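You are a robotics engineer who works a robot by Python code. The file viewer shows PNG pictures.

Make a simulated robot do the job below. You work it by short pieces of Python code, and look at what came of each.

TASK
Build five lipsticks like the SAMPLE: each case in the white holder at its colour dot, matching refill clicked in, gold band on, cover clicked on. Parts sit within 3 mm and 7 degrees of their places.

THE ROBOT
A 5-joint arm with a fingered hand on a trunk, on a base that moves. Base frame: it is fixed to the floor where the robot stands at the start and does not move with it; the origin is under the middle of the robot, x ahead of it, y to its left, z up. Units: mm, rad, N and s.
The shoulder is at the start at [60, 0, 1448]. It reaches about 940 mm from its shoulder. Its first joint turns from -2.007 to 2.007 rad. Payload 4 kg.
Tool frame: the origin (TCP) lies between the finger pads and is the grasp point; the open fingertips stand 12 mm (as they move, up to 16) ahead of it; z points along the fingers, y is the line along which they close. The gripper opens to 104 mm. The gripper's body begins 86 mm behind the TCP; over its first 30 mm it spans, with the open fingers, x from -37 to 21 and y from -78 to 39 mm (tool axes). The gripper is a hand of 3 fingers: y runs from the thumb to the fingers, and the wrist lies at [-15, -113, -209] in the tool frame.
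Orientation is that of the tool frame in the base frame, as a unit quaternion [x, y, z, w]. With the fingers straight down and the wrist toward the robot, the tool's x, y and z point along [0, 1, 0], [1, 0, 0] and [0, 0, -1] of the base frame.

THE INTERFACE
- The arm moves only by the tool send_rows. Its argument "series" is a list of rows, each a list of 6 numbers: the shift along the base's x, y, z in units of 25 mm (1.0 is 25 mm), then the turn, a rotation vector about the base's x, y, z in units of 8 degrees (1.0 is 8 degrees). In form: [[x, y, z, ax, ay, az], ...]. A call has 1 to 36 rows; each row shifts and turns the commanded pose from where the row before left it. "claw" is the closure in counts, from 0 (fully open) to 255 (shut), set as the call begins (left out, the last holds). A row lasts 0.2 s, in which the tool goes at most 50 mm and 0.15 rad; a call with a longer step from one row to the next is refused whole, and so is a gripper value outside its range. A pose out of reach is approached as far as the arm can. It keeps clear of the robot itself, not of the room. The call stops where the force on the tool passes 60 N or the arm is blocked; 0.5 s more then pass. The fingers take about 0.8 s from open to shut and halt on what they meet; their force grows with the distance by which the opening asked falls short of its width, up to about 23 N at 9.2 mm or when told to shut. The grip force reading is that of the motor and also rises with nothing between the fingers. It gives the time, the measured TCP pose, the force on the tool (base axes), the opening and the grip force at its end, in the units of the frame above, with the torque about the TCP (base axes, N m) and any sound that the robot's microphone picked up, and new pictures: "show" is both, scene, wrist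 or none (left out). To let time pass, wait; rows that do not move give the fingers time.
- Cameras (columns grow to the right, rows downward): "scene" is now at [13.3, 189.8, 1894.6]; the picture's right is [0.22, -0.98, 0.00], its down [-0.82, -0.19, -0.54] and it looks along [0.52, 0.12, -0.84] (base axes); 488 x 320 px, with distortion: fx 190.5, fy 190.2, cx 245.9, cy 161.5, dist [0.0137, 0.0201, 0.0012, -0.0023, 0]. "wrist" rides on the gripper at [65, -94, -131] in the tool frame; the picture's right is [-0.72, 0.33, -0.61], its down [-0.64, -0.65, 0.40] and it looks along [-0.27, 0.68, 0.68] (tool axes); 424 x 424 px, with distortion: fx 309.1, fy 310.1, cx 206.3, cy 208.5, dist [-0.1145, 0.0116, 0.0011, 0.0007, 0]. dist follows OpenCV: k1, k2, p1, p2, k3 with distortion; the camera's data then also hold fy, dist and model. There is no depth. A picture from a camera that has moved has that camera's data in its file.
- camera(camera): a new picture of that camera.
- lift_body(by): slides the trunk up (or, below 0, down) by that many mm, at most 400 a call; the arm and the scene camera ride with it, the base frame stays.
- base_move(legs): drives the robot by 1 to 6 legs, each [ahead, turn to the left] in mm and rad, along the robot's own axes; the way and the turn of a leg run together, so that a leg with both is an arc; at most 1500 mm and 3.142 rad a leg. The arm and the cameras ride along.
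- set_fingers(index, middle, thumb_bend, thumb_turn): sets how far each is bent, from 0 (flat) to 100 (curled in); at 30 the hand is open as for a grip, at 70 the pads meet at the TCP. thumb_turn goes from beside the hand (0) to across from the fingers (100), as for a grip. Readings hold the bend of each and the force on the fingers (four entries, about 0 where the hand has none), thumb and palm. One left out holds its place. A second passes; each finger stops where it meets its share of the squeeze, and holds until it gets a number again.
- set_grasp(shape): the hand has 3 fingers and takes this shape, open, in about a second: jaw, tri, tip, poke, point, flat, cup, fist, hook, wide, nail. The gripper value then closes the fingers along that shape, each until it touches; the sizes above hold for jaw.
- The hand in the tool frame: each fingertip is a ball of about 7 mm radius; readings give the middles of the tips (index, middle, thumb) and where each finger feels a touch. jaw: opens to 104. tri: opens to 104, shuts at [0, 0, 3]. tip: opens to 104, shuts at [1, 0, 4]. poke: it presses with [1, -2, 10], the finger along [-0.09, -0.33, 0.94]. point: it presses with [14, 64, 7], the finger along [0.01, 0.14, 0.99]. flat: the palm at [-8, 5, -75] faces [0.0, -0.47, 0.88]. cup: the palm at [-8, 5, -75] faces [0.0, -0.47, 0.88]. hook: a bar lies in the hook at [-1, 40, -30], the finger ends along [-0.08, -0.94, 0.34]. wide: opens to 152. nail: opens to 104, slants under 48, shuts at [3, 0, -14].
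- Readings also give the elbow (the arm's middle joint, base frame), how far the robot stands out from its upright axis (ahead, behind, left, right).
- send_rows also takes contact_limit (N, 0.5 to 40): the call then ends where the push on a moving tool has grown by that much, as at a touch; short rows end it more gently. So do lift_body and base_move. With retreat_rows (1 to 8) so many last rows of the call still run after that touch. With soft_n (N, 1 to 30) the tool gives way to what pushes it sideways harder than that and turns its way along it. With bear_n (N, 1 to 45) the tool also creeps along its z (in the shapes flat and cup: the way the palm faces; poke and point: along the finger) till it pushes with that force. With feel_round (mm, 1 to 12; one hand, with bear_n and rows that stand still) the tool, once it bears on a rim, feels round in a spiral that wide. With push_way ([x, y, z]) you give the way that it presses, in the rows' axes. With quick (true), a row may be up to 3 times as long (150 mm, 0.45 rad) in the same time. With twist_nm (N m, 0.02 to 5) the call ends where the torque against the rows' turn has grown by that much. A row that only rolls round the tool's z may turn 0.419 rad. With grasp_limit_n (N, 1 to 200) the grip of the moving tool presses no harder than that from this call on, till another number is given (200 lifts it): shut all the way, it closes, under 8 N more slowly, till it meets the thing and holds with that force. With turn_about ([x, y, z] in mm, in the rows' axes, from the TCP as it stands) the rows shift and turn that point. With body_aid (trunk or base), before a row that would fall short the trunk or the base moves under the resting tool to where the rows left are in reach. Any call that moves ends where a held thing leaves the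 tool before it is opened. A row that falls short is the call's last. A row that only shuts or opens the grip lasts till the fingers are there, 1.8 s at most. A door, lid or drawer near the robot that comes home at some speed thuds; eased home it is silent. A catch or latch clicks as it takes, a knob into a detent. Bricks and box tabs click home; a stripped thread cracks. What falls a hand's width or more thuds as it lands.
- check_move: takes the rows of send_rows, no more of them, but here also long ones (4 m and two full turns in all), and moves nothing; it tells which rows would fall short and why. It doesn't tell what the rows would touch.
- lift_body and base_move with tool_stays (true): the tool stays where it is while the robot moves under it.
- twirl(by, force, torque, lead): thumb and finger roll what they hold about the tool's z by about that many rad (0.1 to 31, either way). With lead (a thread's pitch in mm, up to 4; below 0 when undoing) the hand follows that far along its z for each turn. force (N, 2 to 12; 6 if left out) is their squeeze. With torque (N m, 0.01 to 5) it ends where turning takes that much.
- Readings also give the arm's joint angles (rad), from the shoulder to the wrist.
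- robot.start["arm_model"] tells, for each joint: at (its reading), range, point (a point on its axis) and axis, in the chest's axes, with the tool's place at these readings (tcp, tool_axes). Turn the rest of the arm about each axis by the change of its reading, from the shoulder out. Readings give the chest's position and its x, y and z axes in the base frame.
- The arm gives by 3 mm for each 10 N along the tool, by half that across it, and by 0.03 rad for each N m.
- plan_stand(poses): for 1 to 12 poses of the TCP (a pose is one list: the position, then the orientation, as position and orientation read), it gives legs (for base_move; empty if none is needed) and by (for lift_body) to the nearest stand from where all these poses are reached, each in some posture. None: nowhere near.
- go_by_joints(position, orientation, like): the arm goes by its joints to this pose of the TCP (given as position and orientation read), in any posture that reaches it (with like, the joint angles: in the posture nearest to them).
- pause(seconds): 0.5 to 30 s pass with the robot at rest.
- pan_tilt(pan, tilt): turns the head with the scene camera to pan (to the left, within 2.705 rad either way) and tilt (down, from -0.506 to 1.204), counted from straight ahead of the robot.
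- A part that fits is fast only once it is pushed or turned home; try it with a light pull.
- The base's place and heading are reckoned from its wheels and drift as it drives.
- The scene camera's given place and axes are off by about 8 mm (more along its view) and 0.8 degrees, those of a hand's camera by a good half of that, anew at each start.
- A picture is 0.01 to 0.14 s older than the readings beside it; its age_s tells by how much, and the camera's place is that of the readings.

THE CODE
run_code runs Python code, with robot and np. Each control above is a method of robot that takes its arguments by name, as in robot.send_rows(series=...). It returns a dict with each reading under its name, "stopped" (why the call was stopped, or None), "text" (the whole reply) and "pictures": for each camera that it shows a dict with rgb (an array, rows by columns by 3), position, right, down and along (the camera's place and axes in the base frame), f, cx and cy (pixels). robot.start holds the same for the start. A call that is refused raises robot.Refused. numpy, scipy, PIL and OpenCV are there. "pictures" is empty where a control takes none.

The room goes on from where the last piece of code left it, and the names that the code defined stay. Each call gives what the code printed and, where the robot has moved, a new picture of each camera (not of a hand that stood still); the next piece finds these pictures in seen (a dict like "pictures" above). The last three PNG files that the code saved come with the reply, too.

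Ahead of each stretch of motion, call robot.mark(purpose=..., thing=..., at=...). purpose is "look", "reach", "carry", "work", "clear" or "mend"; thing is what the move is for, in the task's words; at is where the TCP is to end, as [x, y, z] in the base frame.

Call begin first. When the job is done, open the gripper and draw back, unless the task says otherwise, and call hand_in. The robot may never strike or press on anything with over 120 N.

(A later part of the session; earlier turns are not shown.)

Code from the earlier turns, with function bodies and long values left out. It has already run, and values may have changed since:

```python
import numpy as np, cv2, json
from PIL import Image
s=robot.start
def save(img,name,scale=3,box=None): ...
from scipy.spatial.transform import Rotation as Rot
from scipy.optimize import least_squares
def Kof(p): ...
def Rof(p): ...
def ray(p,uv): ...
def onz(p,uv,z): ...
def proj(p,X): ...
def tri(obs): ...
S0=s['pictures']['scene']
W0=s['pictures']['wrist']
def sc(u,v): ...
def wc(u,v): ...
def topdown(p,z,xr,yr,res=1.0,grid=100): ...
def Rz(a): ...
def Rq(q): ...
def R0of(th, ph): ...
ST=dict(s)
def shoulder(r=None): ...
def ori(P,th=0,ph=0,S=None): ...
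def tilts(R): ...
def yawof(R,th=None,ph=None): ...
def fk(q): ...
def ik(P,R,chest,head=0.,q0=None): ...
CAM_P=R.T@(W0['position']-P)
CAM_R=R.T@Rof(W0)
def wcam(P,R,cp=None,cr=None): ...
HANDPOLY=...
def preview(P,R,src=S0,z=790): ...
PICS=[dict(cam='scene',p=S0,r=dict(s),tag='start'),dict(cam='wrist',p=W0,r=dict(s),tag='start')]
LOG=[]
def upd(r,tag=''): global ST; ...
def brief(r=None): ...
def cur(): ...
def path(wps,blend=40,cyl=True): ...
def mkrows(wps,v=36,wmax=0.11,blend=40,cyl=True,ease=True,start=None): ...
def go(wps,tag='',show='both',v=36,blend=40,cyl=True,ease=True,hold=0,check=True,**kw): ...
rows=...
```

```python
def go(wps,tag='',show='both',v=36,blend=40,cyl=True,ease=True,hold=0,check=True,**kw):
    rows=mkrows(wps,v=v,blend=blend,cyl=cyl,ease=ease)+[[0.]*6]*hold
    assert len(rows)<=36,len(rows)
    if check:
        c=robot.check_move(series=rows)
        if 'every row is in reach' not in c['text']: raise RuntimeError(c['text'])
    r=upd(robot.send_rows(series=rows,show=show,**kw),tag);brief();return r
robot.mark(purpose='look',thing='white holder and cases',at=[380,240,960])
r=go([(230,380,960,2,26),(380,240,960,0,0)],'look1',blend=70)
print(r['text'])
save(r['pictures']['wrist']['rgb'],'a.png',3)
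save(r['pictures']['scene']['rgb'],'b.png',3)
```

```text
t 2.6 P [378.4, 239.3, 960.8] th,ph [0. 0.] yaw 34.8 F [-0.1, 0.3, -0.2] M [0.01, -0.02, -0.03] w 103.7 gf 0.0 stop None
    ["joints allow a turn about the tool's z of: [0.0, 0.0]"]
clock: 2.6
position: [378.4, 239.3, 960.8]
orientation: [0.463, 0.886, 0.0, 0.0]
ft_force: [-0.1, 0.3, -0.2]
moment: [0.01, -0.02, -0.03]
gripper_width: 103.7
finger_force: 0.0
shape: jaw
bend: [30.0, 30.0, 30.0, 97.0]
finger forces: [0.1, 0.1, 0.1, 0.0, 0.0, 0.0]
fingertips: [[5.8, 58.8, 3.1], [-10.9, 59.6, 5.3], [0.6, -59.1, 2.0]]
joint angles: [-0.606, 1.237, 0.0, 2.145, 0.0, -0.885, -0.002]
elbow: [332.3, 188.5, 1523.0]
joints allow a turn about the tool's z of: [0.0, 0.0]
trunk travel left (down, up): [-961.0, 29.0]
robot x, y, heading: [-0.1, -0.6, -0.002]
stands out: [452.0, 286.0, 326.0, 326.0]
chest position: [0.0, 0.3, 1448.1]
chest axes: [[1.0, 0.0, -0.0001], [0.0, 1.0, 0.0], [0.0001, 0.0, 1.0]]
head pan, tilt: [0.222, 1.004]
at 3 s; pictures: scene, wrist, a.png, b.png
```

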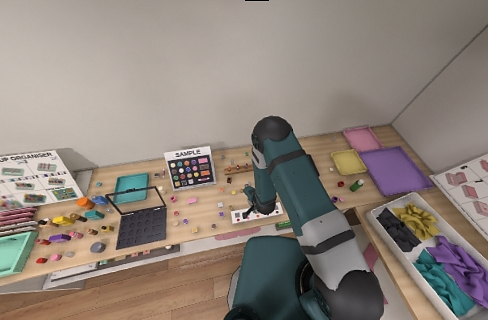

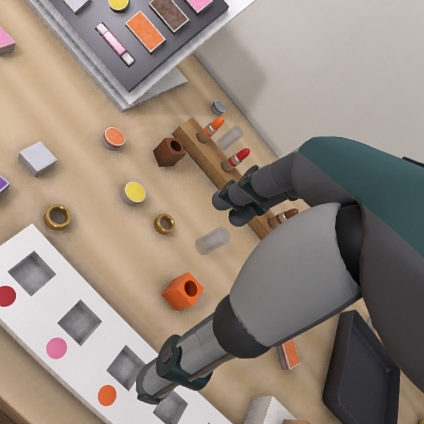

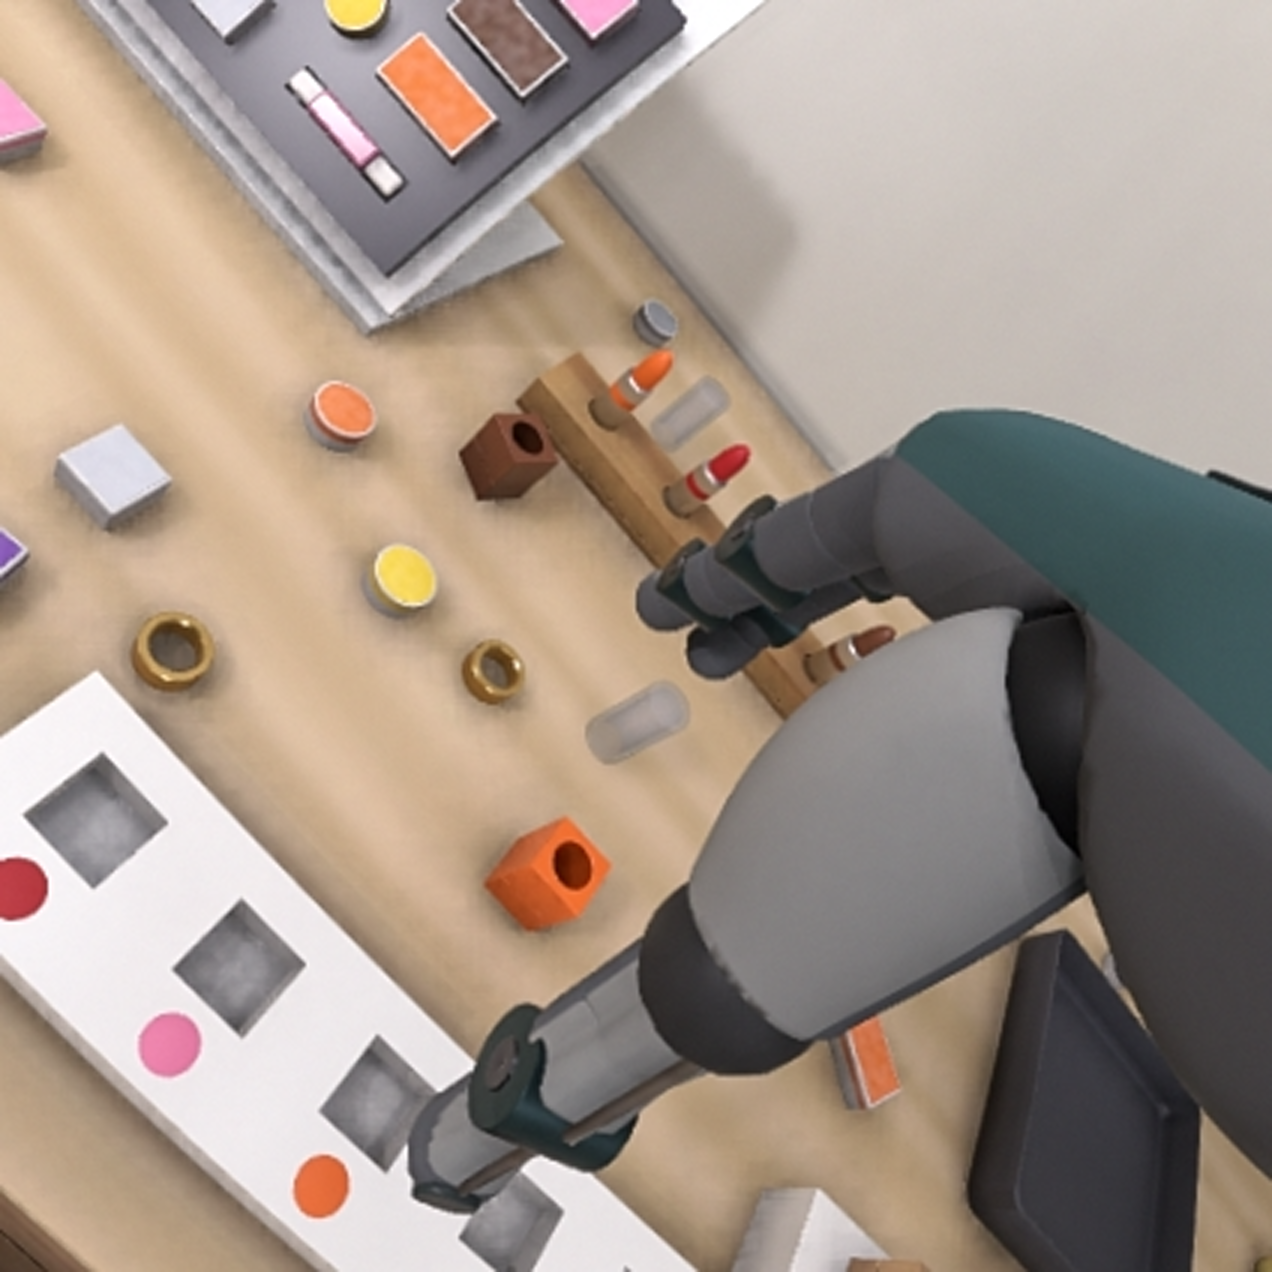

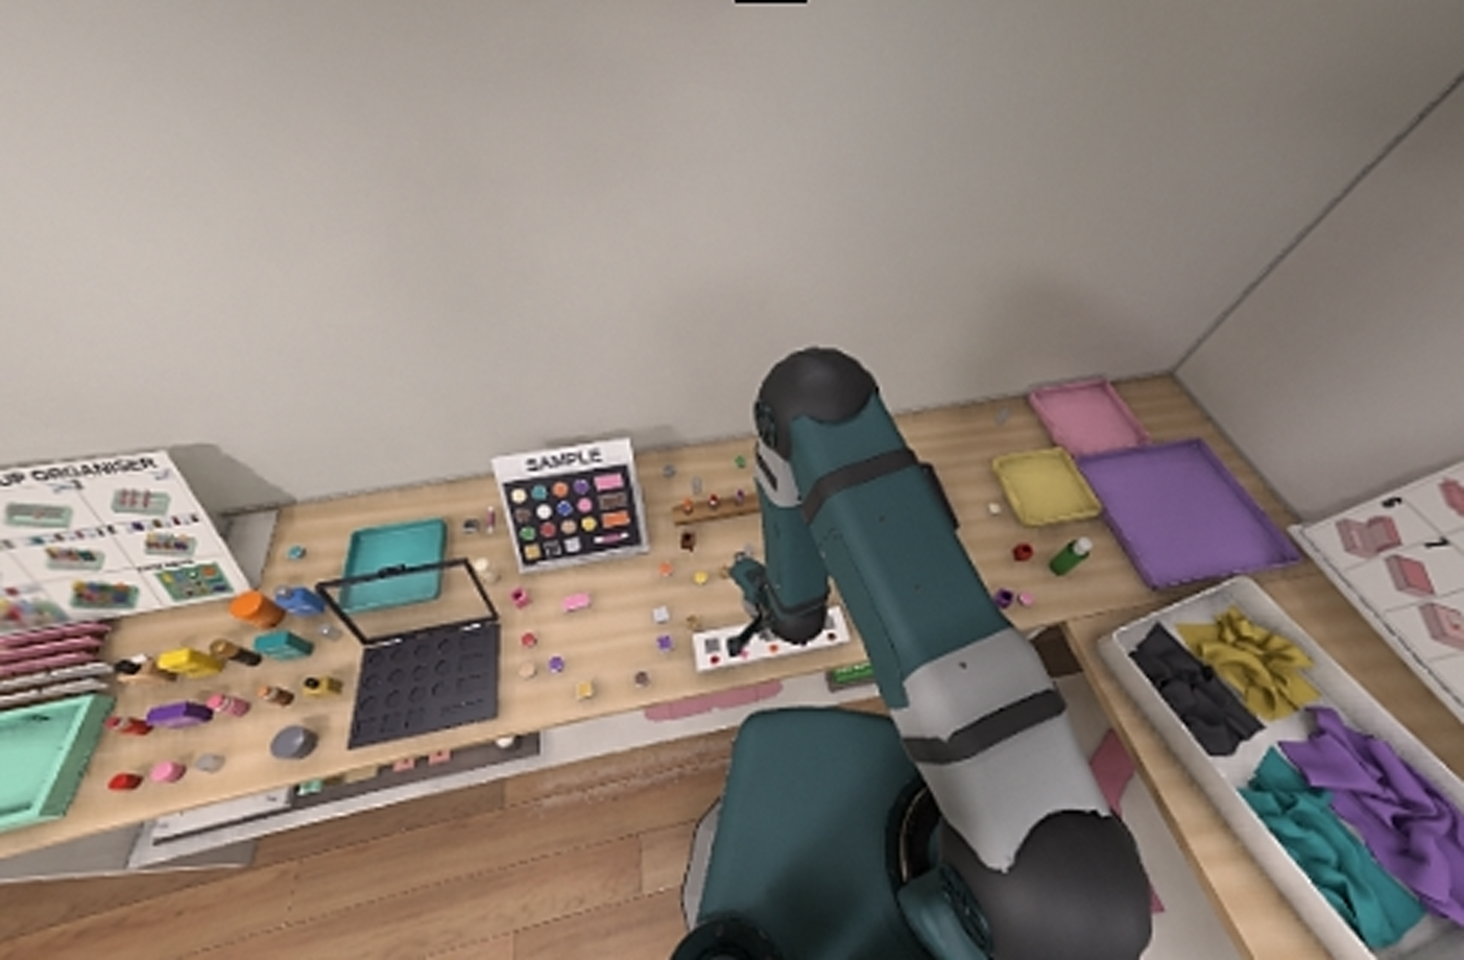

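```python
W1=r['pictures']['wrist'];S1=r['pictures']['scene']
Image.fromarray(topdown(W1,812,(280,620),(100,460),0.33,50)).save('a.png')
save(W1['rgb'],'b.png',10,(150,260,220,320))
save(W1['rgb'],'c.png',10,(140,105,260,190))
```

```text
at 3 s; pictures: a.png, b.png, c.png
```

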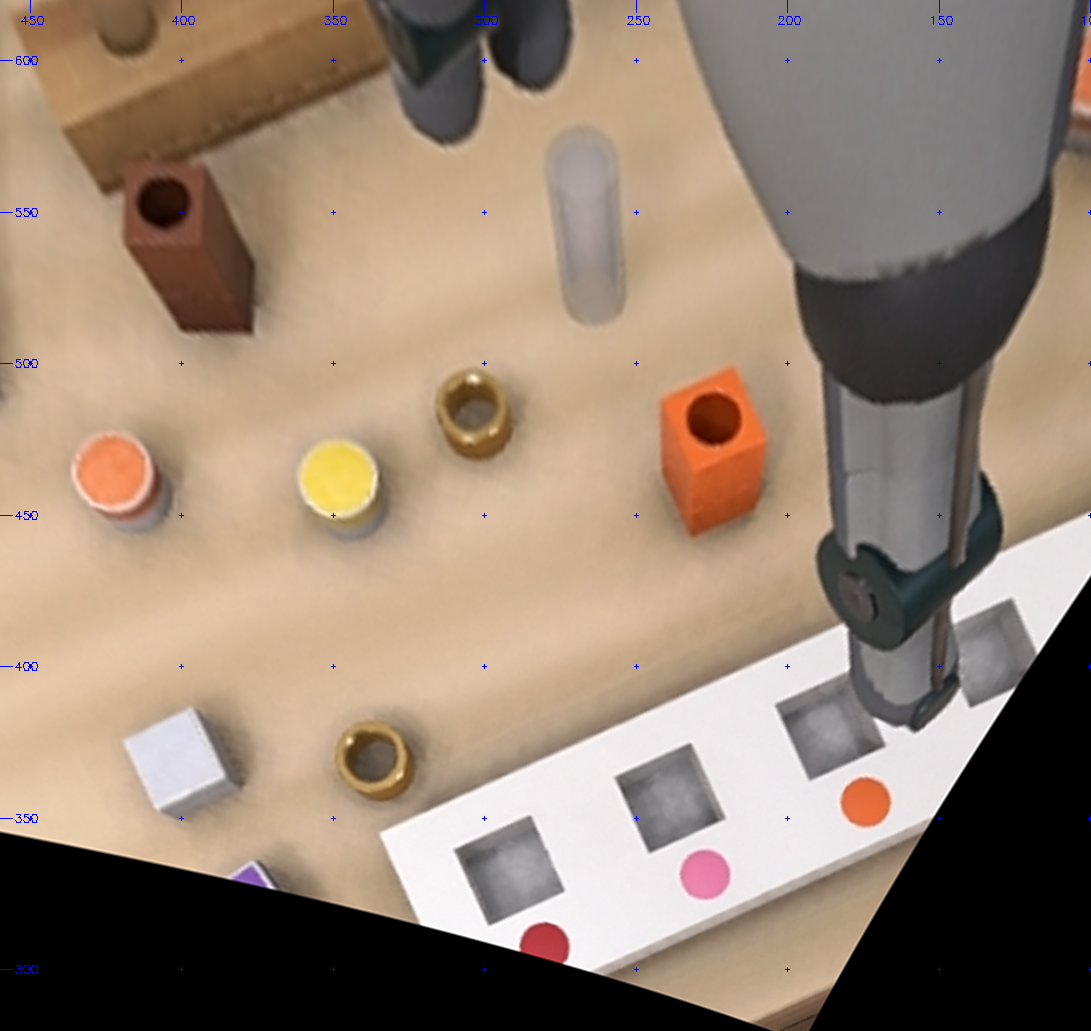

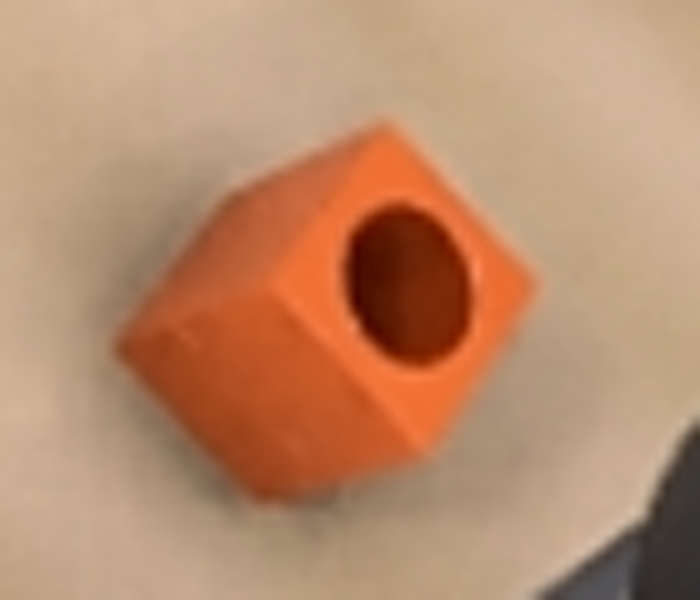

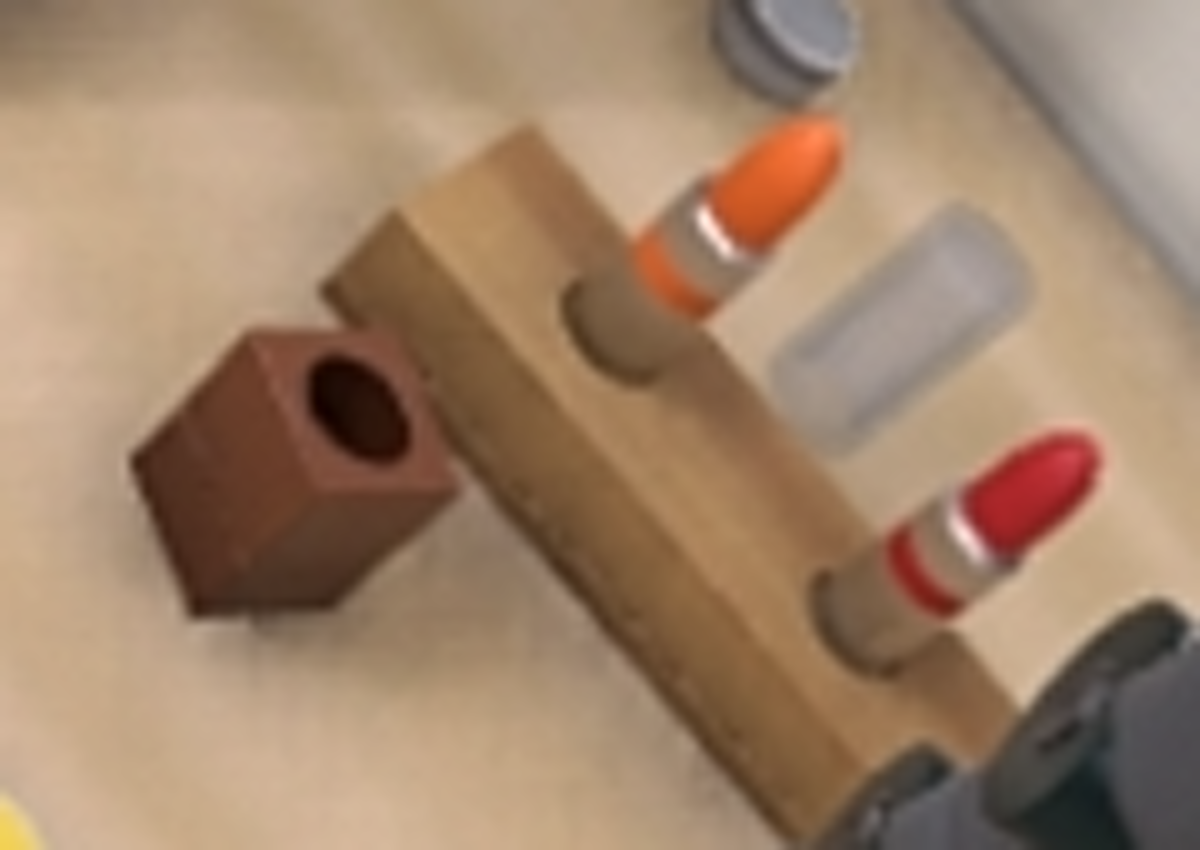

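```python
robot.mark(purpose='look',thing='SAMPLE lipstick and white holder',at=[410,70,935])
r=go([(410,70,935,0,0)],'look2')
W2=r['pictures']['wrist'];S2=r['pictures']['scene']
save(W2['rgb'],'a.png',3)
save(S2['rgb'],'b.png',7,(190,130,390,240))
```

```text
t 4.5 P [413.1, 69.2, 935.4] th,ph [0.1 0.2] yaw 8.5 F [-0.1, 0.6, -0.5] M [-0.01, 0.01, 0.0] w 103.7 gf 0.0 stop None
    ["joints allow a turn about the tool's z of: [0.0, 0.0]"]
at 4 s; pictures: scene, wrist, a.png, b.png
```

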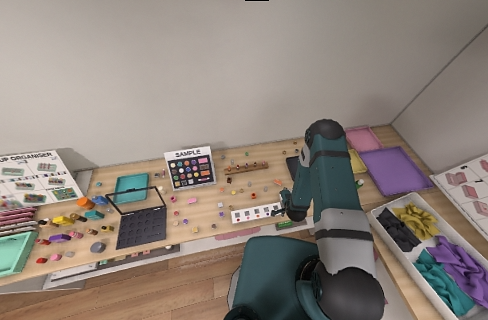

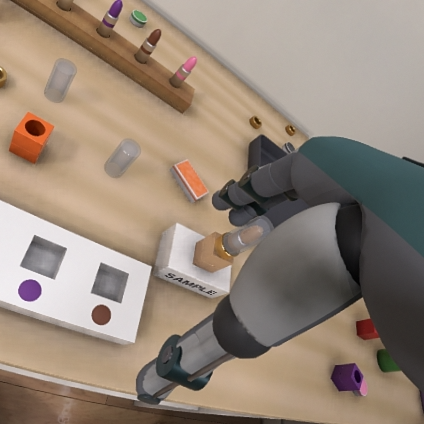

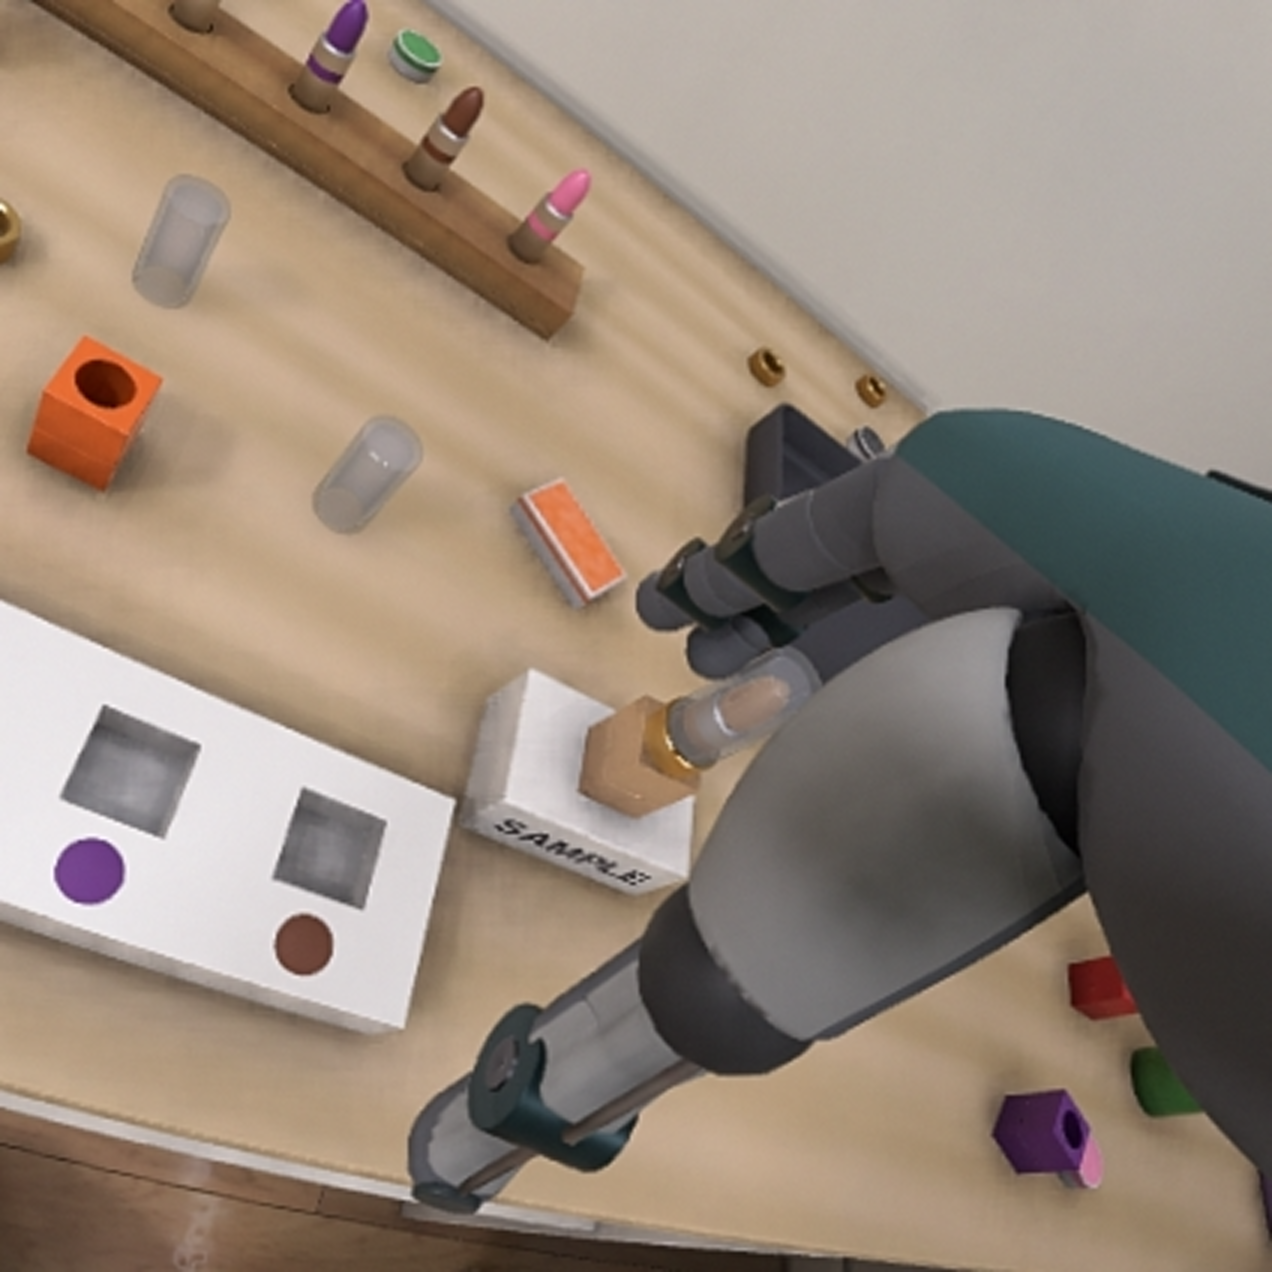

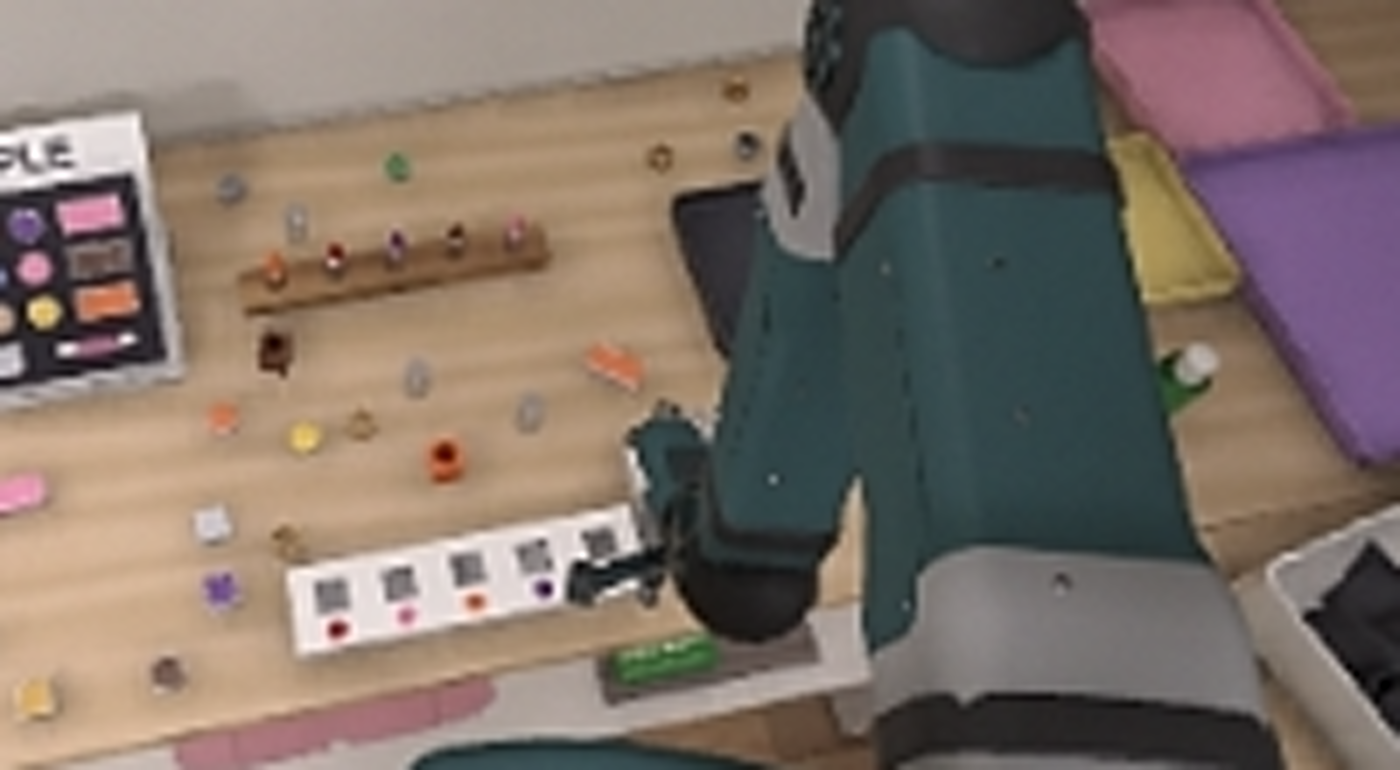

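```python
def crop(p,box,scale=10,marks=(),name=None,lines=(),gain=1.0):
    x0,y0,x1,y1=box;img=p['rgb'] if isinstance(p,dict) else p
    x0=max(0,int(x0));y0=max(0,int(y0));x1=int(x1);y1=int(y1)
    im=cv2.resize(np.ascontiguousarray(img[y0:y1,x0:x1]),None,fx=scale,fy=scale,interpolation=cv2.INTER_CUBIC)
    if gain!=1: im=np.clip(255*(im/255.)**(1/gain),0,255).astype(np.uint8)
    T=lambda u:(int(round(((u[0]-x0+.5)*scale-.5)*16)),int(round(((u[1]-y0+.5)*scale-.5)*16)))
    for u in marks: cv2.circle(im,T(u),2*16,(0,255,0),-1,cv2.LINE_AA,4)
    for L in lines:
        for a,b in zip(L[:-1],L[1:]): cv2.line(im,T(a),T(b),(0,255,255),1,cv2.LINE_AA,4)
    for x in range((x0+9)//10*10,x1,10):
        X=int((x-x0+.5)*scale);cv2.line(im,(X,0),(X,6),(0,0,255),1);cv2.putText(im,str(x),(X-10,17),0,.35,(0,0,255),1)
    for y in range((y0+9)//10*10,y1,10):
        Y=int((y-y0+.5)*scale);cv2.line(im,(0,Y),(6,Y),(0,0,255),1);cv2.putText(im,str(y),(8,Y+4),0,.35,(0,0,255),1)
    if name: Image.fromarray(im).save(name)
    return im
def circ(c,r,n=48,R=np.eye(3)):
    t=np.linspace(0,2*np.pi,n+1);return np.array(c)+np.stack([r*np.cos(t),r*np.sin(t),0*t],1)@R.T
def ballsil(p,c,r=7):
    d=np.array(c)-p['position'];L=np.linalg.norm(d);d/=L
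    e1=np.cross(d,[0,0,1.]);e1/=np.linalg.norm(e1);e2=np.cross(d,e1)
    return proj(p,circ(np.array(c)-d*r*r/L,r*np.sqrt(1-r*r/L/L),R=np.array([e1,e2,d]).T))
R=Rq(ST['orientation']);P=np.array(ST['position'])
L=[ballsil(W2,P+R@np.array(t)) for t in ST['fingertips']]
crop(W2,(145,170,290,305),9,name='a.png',lines=L)
crop(W2,(120,320,220,420),10,name='b.png',lines=L,gain=1.3)
crop(W2,(90,0,220,120),10,name='c.png')
```

```text
at 4 s; pictures: a.png, b.png, c.png
```

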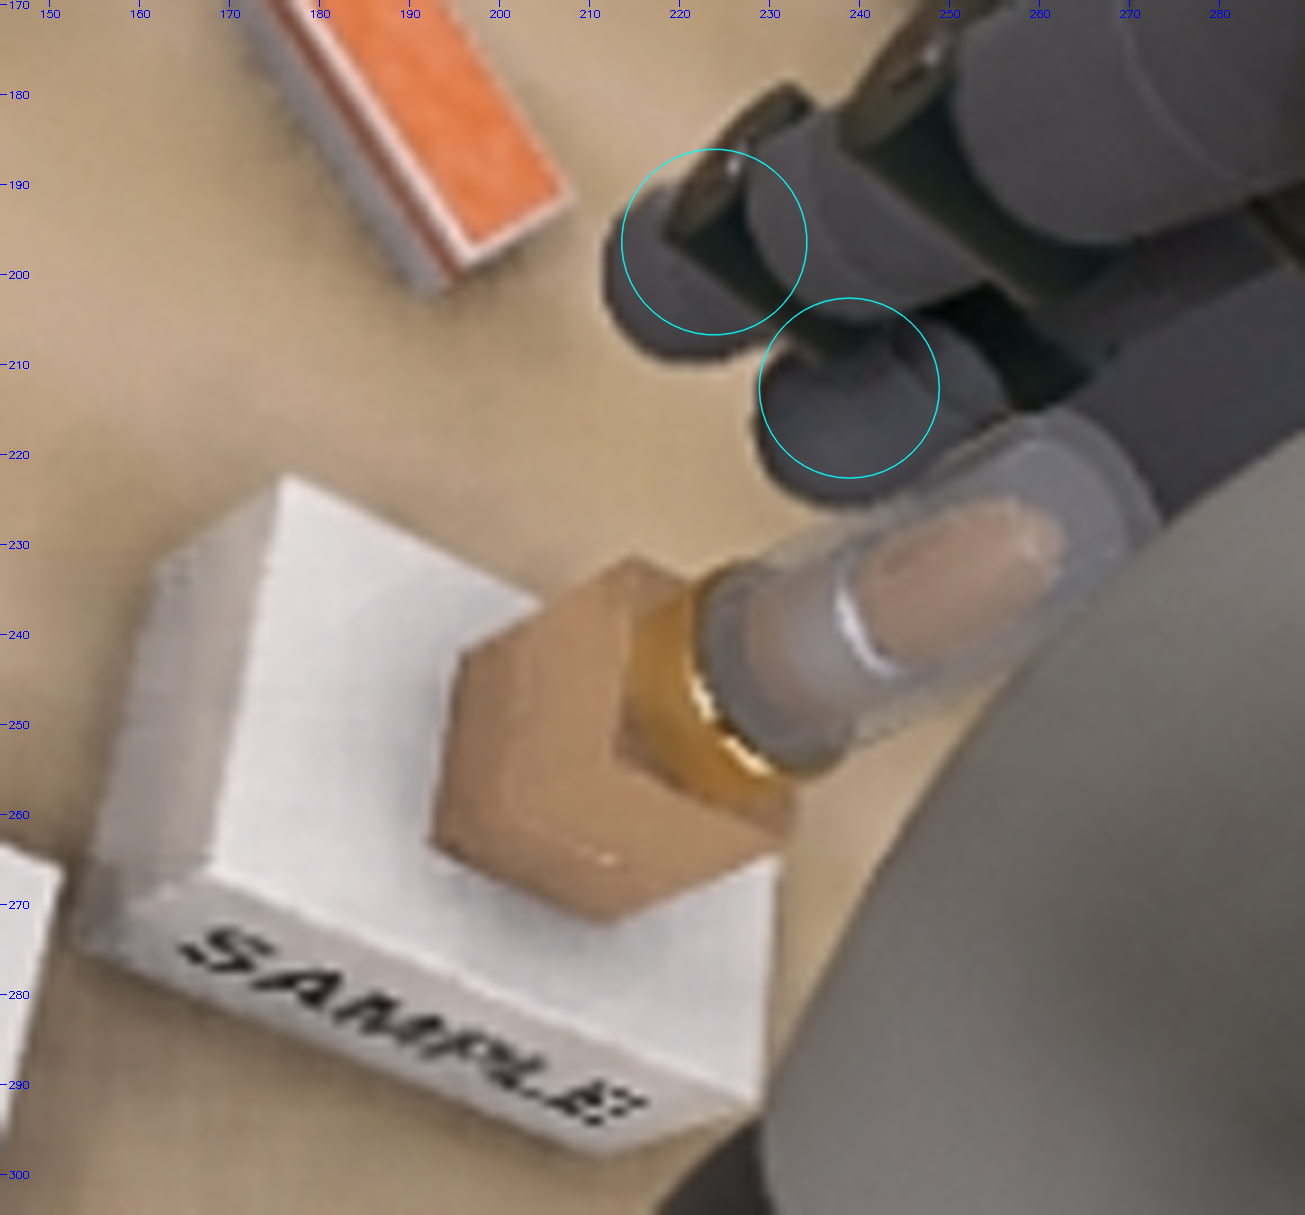

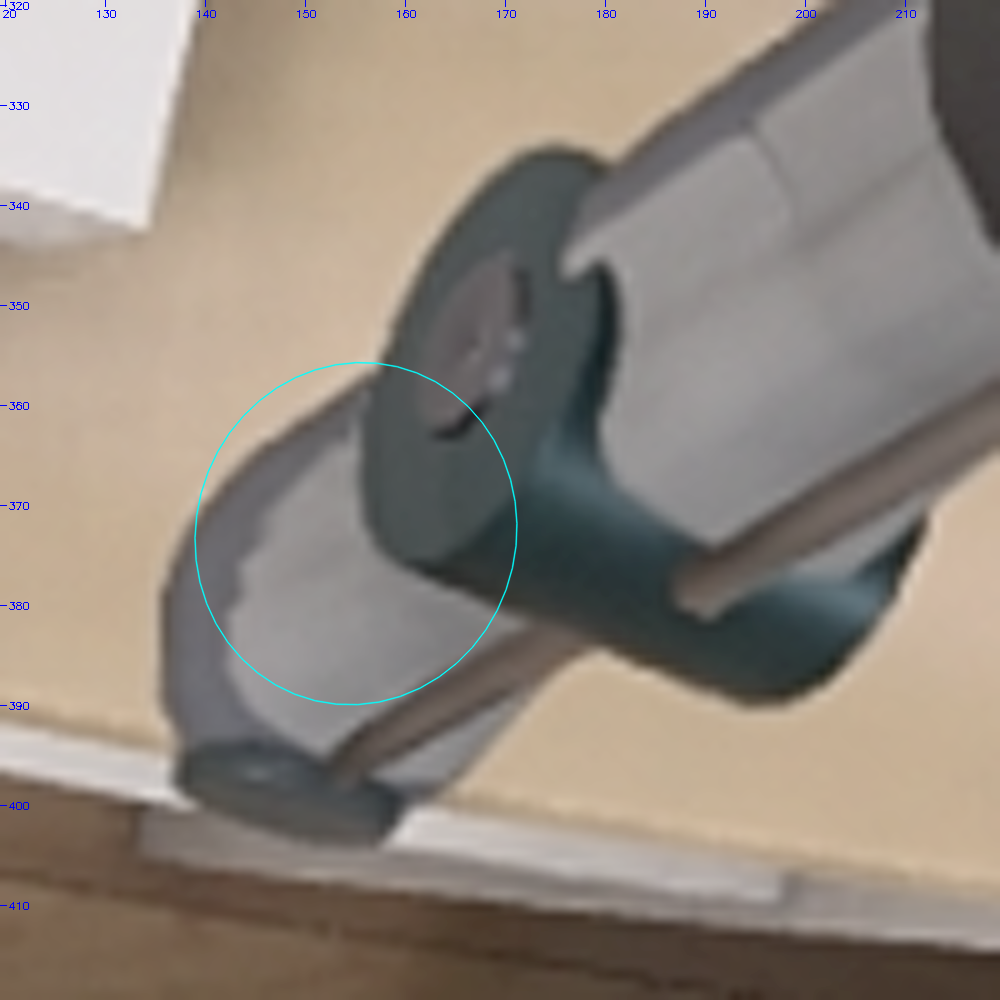

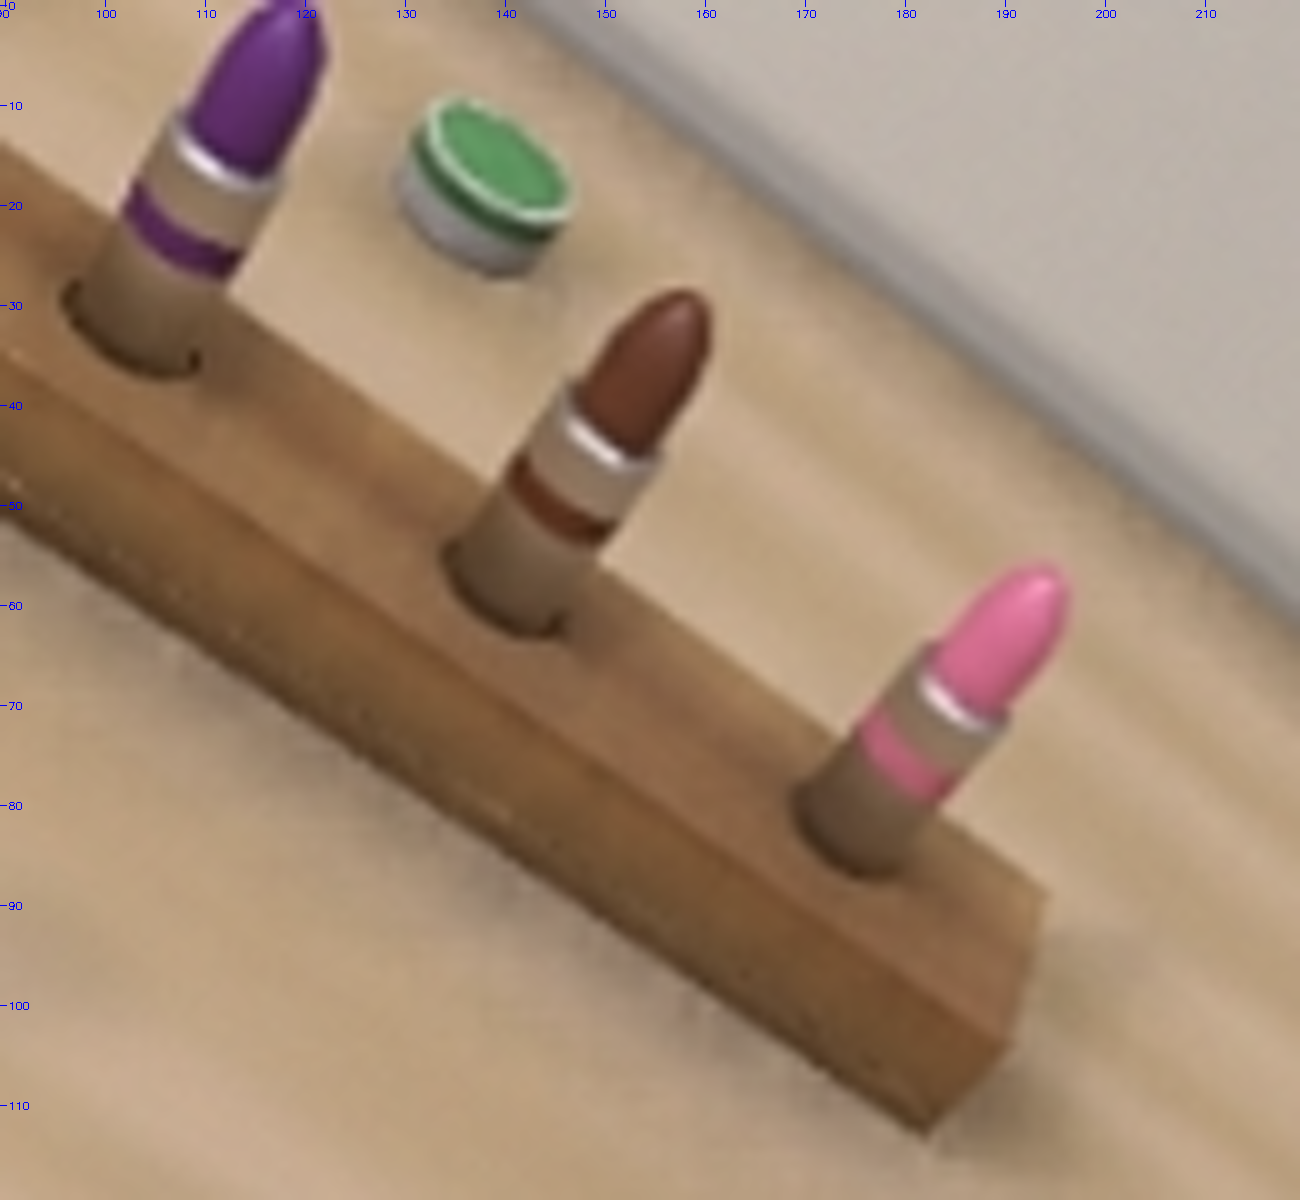

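```python
def c10(box,u,v,sc_=10): return (box[0]+(u+.5)/sc_-.5,box[1]+(v+.5)/sc_-.5)
for n,a,b in [('FL',(388,122),(87,338)),('FR',(540,288),(162,381)),('NR',(430,457),(126,430)),('NL',(270,283),(46,390)),('bNL',(113,348),(27,452)),('bNR',(262,505),(103,490))]:
    X,e=tri([(W1,c10((150,260),*a)),(W2,wc(*b))]);print(n,X.round(1),np.round(e,1))
print('hole purple FR',tri([(W1,wc(562,1215)),(W2,wc(201,746))]))
print('hole purple NL',tri([(W1,wc(458,1237)),(W2,wc(61,797))]))
print('red hole FL',tri([(W1,wc(103,753)),(W0,wc(722,1134))]))
print('red hole FR',tri([(W1,wc(167,822)),(W0,wc(766,1196))]))
print('holder FL',tri([(W1,wc(98,671)),(W0,wc(715,1081))]))
print('yellow',tri([(W1,wc(404,577)),(W0,wc(836,1092))]))
print('orange tip',tri([(W1,wc(671,353)),(W0,wc(987,976))]))
print('brown tip',tri([(W1,wc(893,632)),(W0,wc(1179,1212)),(W2,wc(477,88))]))
for P_ in PICS:
    if P_['cam']=='wrist':
        R=Rq(P_['r']['orientation']);print(R.T@(P_['p']['position']-np.array(P_['r']['position'])),Rot.from_matrix((R.T@Rof(P_['p']))@CAM_R.T).as_rotvec())
for i in range(3):
    r=robot.camera(camera='wrist');print(r['pictures']['wrist']['position'],r['pictures']['wrist']['along'],r.get('position'),r['text'][:200])
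```

```text
FL [471.5 241.7 832.3] [0.4 0.4]
FR [479.7 219.3 834.2] [0.6 0.6]
NR [456.5 209.7 837.1] [0.2 0.2]
NL [448.9 231.8 833.6] [0.2 0.2]
bNL [448.5 231.7 803.1] [0.3 0.3]
bNR [457.9 209.9 803.9] [0.2 0.2]
hole purple FR (array([414.10663592, 131.27467805, 825.94807701]), [0.3357481337613703, 0.33574813376137813])
hole purple NL (array([381.16016007, 144.46952287, 824.36757634]), [0.07259397970633777, 0.07259397970657507])
red hole FL (array([338.00366962, 308.05300674, 819.04123056]), [0.0536723824683863, 0.053672382468479864])
red hole FR (array([348.15819718, 283.28718701, 821.17206064]), [0.5202705057826819, 0.5202705057828779])
holder FL (array([343.00798104, 330.82245054, 821.35969406]), [0.4931179522452496, 0.49311795224509863])
yellow (array([463.4021129 , 349.49994797, 808.48681744]), [0.27907332013889136, 0.27907332013887853])
orange tip (array([605.36376892, 413.73495597, 868.41515875]), [0.9899391709123838, 0.9899391709124672])
brown tip (array([662.20133881, 258.20920575, 873.54925858]), [0.7138147935294932, 1.2325713926803563, 1.136624838855001])
[  65.21071653  -94.58812599 -131.5244421 ] [0. 0. 0.]
[  64.96072266  -93.92462143 -130.7       ] [ 0.00312222  0.00081974 -0.00013631]
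[  65.35774788  -94.22714718 -129.21590276] [ 0.00376875  0.00019524 -0.00322763]
[ 309.9  119.5 1064.5] [ 0.717  -0.1612 -0.6781] None taken
[ 309.9  119.5 1064.5] [ 0.717  -0.1612 -0.6781] None taken
[ 309.9  119.5 1064.5] [ 0.717  -0.1612 -0.6781] None taken
at 4 s; pictures: none, as the robot has not moved
```

```python
lib=r'''
from scipy.ndimage import map_coordinates, gaussian_filter
def corr(p,d):
    R=Rof(p);Rn=R@Rot.from_rotvec(np.array(d[3:])/1000).as_matrix()
    q=dict(p);q.update(position=np.array(p['position'])+R@np.array(d[:3]),right=Rn[:,0],down=Rn[:,1],along=Rn[:,2],_R=Rn);return q
def Rof(p):
    if '_R' in p: return p['_R']
    R=np.array([p['right'],p['down'],p['along']]).T
    U,_,Vt=np.linalg.svd(R); return U@Vt
def seg(a,b,n,m=.12):
    t=np.linspace(m,1-m,n)[:,None];a=np.array(a,float);b=np.array(b,float)
    return a+(b-a)*t,np.tile((b-a)/np.linalg.norm(b-a),(n,1))
def cat(L): return np.vstack([l[0] for l in L]),np.vstack([l[1] for l in L])
def arc(c,r,n,t0=0,t1=2*np.pi,R=np.eye(3)):
    t=t0+(np.arange(n)+.5)/n*(t1-t0)
    return np.array(c)+np.stack([r*np.cos(t),r*np.sin(t),0*t],1)@R.T,np.stack([-np.sin(t),np.cos(t),0*t],1)@R.T
def rect(c,R,a,b): return [np.array(c)+R@np.array([sx*a/2,sy*b/2,0]) for sx,sy in((1,1),(-1,1),(-1,-1),(1,-1))]
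def rect_e(c,R,a,b,n=8,m=.12):
    C=rect(c,R,a,b);return cat([seg(C[i],C[(i+1)%4],n,m) for i in range(4)])
def box_e(c,R,a,b,h,cam0,c0,R0,n=7,bottom=True,frac=1.):
    # c = centre of the top; visibility decided from the frozen c0,R0
    T=rect(c,R,a,b);B=[t-R[:,2]*h for t in T];L=[seg(T[i],T[(i+1)%4],n) for i in range(4)]
    N=[R0[:,1],-R0[:,0],-R0[:,1],R0[:,0]];hw=[b/2,a/2,b/2,a/2]
    vis=[(cam0-c0)@N[i]-hw[i]>8 for i in range(4)]
    for i in range(4):
        if vis[i] and bottom: L.append(seg(B[i],B[(i+1)%4],n))
        if vis[i] or vis[i-1]: L.append(seg(T[i],T[i]+(B[i]-T[i])*frac,n))
    return cat(L)
def cyl_e(c,R,r,h,cam,n=8,top='full',bottom=True,side=(0,1)):
    # c = centre of the top
    d=R.T@(cam-np.array(c));a=np.arctan2(d[1],d[0]);b=np.arccos(min(1,r/np.hypot(d[0],d[1])));L=[]
    if side:
        for t in(a-b,a+b):
            e=np.array(c)+R@np.array([r*np.cos(t),r*np.sin(t),0]);L.append(seg(e-R[:,2]*h*side[0],e-R[:,2]*h*side[1],n))
    if top=='full': L.append(arc(c,r,2*n,a,a+2*np.pi,R))
    if top=='far': L.append(arc(c,r,n,a+b,a+2*np.pi-b,R))
    if top=='near': L.append(arc(c,r,n,a-b,a+b,R))
    if bottom: L.append(arc(np.array(c)-R[:,2]*h,r,n,a-b,a+b,R))
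    return cat(L)
def ball_e(c,r,cam,ref,t0,t1,n=10):
    d=np.array(c)-cam;L=np.linalg.norm(d);d=d/L
    e1=ref-d*(ref@d);e1/=np.linalg.norm(e1);e2=np.cross(d,e1)
    return arc(np.array(c)-d*r*r/L,r*np.sqrt(1-r*r/L/L),n,np.radians(t0),np.radians(t1),np.array([e1,e2,d]).T)
def polymask(*polys,d=3):
    m=np.zeros((424,424),np.uint8)
    for P in polys: cv2.fillPoly(m,[np.round(np.array(P)).astype(np.int32)],1)
    return cv2.dilate(m,np.ones((2*d+1,2*d+1),np.uint8)) if d else m
def fimg(p):
    if '_f' not in p: p['_f']=gaussian_filter(p['rgb'].astype(float),(.45,.45,0))
    return p['_f']
def search(p,q,X,T,k,mask=None,thr=4):
    uv=proj(q,X);t=proj(q,X+T*.1)-uv;t/=np.linalg.norm(t,axis=1)[:,None]+1e-12;n=np.stack([-t[:,1],t[:,0]],1)
    s_=np.arange(-k-.5,k+.51,.25);im=fimg(p);prof=0
    for o in(-.8,0,.8):
        Q=uv[:,None]+n[:,None]*s_[None,:,None]+t[:,None]*o
        prof=prof+np.stack([map_coordinates(im[...,c],[Q[...,1],Q[...,0]],order=3 if False else 1,mode='nearest') for c in range(3)],-1)/3
    g=np.linalg.norm(prof[:,4:]-prof[:,:-4],axis=-1);ss=s_[2:-2]
    g=gaussian_filter(g,(0,1.),mode='nearest')
    pk=np.zeros_like(g);pk[:,1:-1]=(g[:,1:-1]>=g[:,:-2])&(g[:,1:-1]>=g[:,2:])
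    sc=np.sqrt(g)*pk*np.exp(-.5*(ss/(.75*k))**2);j=np.clip(sc.argmax(1),1,len(ss)-2);i=np.arange(len(j))
    a,b,c=g[i,j-1],g[i,j],g[i,j+1];off=ss[j]+.25*np.clip(.5*(a-c)/np.minimum(a-2*b+c,-1e-6),-1,1)
    ok=(sc.max(1)>0)&(b>thr)&(uv[:,0]>2)&(uv[:,1]>2)&(uv[:,0]<im.shape[1]-3)&(uv[:,1]<im.shape[0]-3)&(((X-q['position'])@Rof(q))[:,2]>20)
    if mask is not None:
        ii=np.clip(np.round(uv).astype(int),0,423);ok&=mask[ii[:,1],ii[:,0]]==0
    return uv+n*off[:,None],n,ok*np.minimum(1,np.sqrt(b/20))
def fit(V,free,terms,priors=None,ks=(4,3,2,1.5),verbose=True,extra=None,sig=.3):
    # terms: (name,pic,camfun(V),edgefun(V,cam,V0),mask)
    V={k:np.array(v,float) for k,v in V.items()};priors=priors or {}
    idx=np.cumsum([0]+[V[k].size for k in free])
    def un(x):
        U=dict(V)
        for i,k in enumerate(free): U[k]=x[idx[i]:idx[i+1]].reshape(V[k].shape)
        return U
    for k in ks:
        V0=dict(V);obs=[]
        for nm,p,cf,ef,m in terms:
            q=cf(V);X,T=ef(V,q['position'],V0);obs.append(search(p,q,X,T,k,m))
        def res(x,parts=False):
            U=un(x);out=[];cc={}
            for (nm,p,cf,ef,m),(uv,n,w) in zip(terms,obs):
                if id(cf) not in cc: cc[id(cf)]=cf(U)
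                q=cc[id(cf)];X,T=ef(U,q['position'],V0);e=np.nan_to_num(((proj(q,X)-uv)*n).sum(1))*w/sig
                if parts: out.append((nm,int((w>0).sum()),round(float(np.median(np.abs(e[w>0]/w[w>0]))*sig),2) if (w>0).any() else None));continue
                out.append(np.sign(e)*np.sqrt(2*np.log1p(e*e/2)))
            if parts: return out
            for kk,(m_,s_) in priors.items(): out.append(((U[kk]-m_)/s_).ravel())
            if extra: out.append(extra(U))
            return np.concatenate(out)
        x0=np.concatenate([V[k_].ravel() for k_ in free])
        o=least_squares(lambda dx:res(x0+dx),np.zeros_like(x0),diff_step=None,max_nfev=12,x_scale='jac');V=un(x0+o.x)
    sd=np.sqrt(np.diag(np.linalg.pinv(o.jac.T@o.jac)))
    if verbose:
        for i,k in enumerate(free): print(k,np.round(V[k],2),'+-',sd[idx[i]:idx[i+1]].round(2))
        print(res(x0+o.x,True))
    return V
def overlay(V,terms,p,box=(0,0,424,424),scale=3,name=None):
    M=[]
    for nm,pp,cf,ef,m in terms:
        if pp is p:
            q=cf(V);X,T=ef(V,q['position'],V);uv=proj(q,X)
            for u in uv:
                if 0<=u[0]<423 and 0<=u[1]<423 and(m is None or not m[int(round(u[1])),int(round(u[0]))]): M.append(u)
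    return crop(p,box,scale,marks=M,name=name)
'''
exec(lib)
HM=polymask(HANDPOLY,d=4)
def holder_frame(V): h=V['H'];return np.array([h[0],h[1],h[3]]),Rz(np.radians(h[2]))
def hole_c(V,i):
    c,R=holder_frame(V);return c+R@np.array([0,(2-i)*V['Hs'][1],0])
def holder_e(V,cam,V0,holes=range(5)):
    c,R=holder_frame(V);hs,pitch,dn,dr,off,Wd,Ln=V['Hs'];L=[]
    for i in holes:
        L.append(rect_e(hole_c(V,i),R,hs,hs,6));L.append(arc(hole_c(V,i)-R[:,0]*dn,dr,12))
    C=rect(c+R[:,0]*off,R,Wd,Ln)
    L+=[seg(C[0],C[1],8),seg(C[1],C[2],30,.03),seg(C[2],C[3],8),seg(C[3],C[0],30,.03)]
    return cat(L)
def case_e(key,bottom=True):
    def f(V,cam,V0):
        a,h,rb=V['Cs'];x,y,yw=V[key];c=np.array([x,y,V['zt']+h]);R=Rz(np.radians(yw))
        c0=np.array([*V0[key][:2],V0['zt']+h]);R0=Rz(np.radians(V0[key][2]))
        if (key,id(V0),tuple(np.round(cam,-1))) not in CAM0: pass
        return cat([box_e(c,R,a,a,h,camfreeze(V0,cam),c0,R0,bottom=bottom),arc(c,rb,16)])
    return f
CAM0={}
def camfreeze(V0,cam):
    L=V0.setdefault('_cams',[]) if not isinstance(V0.get('_cams'),np.ndarray) else []
    for c in L:
        if np.linalg.norm(c-cam)<15: return c
    L.append(np.array(cam));return L[-1]
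def tips_e(st,p,arcs):
    def f(V,cam,V0):
        Rc=Rof(p);R=Rc@CAM_R.T;P=p['position']-R@CAM_P
        return cat([ball_e(P+R@np.array(st['fingertips'][i]),V['rb'][0 if i<2 else 1],cam,Rc[:,0],a,b) for i,a,b in arcs])
    return f
CAM_P=np.array([65.1,-94.2,-130.7])
Rm=[Rq(P_['r']['orientation']).T@Rof(P_['p']) for P_ in PICS if P_['cam']=='wrist'];CAM_R=Rot.from_matrix(Rm).mean().as_matrix();print(CAM_R.T)
WP=[P_ for P_ in PICS if P_['cam']=='wrist']
def camf(p,key=None):
    return (lambda V:corr(p,V['dw']+V[key])) if key else (lambda V:corr(p,V['dw']))
V=dict(dw=np.zeros(6),e0=np.zeros(6),e1=np.zeros(6),e2=np.zeros(6),zt=801.,H=[376,187,23.3,822],Hs=[25.5,55,26,8,-8,65,280],Cs=[24,32,8],orange=[464,226,23],brown=[526,388,0],rb=[7,7.])
V={k:np.array(v,float) for k,v in V.items()}
cf=[camf(W0,'e0'),camf(W1,'e1'),camf(W2,'e2')]
terms=[('H0',W0,cf[0],holder_e,HM),('H1',W1,cf[1],holder_e,HM),('H2',W2,cf[2],holder_e,HM),('o1',W1,cf[1],case_e('orange'),HM),('o2',W2,cf[2],case_e('orange'),HM),('b1',W1,cf[1],case_e('brown'),HM),('b0',W0,cf[0],case_e('brown'),HM),('t2',W2,cf[2],tips_e(WP[2]['r'],W2,[(0,60,220),(1,60,200)]),None)]
for p,n in((W0,'a'),(W1,'b'),(W2,'c')): overlay(V,terms,p,name=n+'.png')
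```

```text
[[-0.7189711   0.32642167 -0.61361995]
 [-0.64099901 -0.65271844  0.40383029]
 [-0.2687021   0.6836721   0.67852166]]
at 4 s; pictures: a.png, b.png, c.png
```

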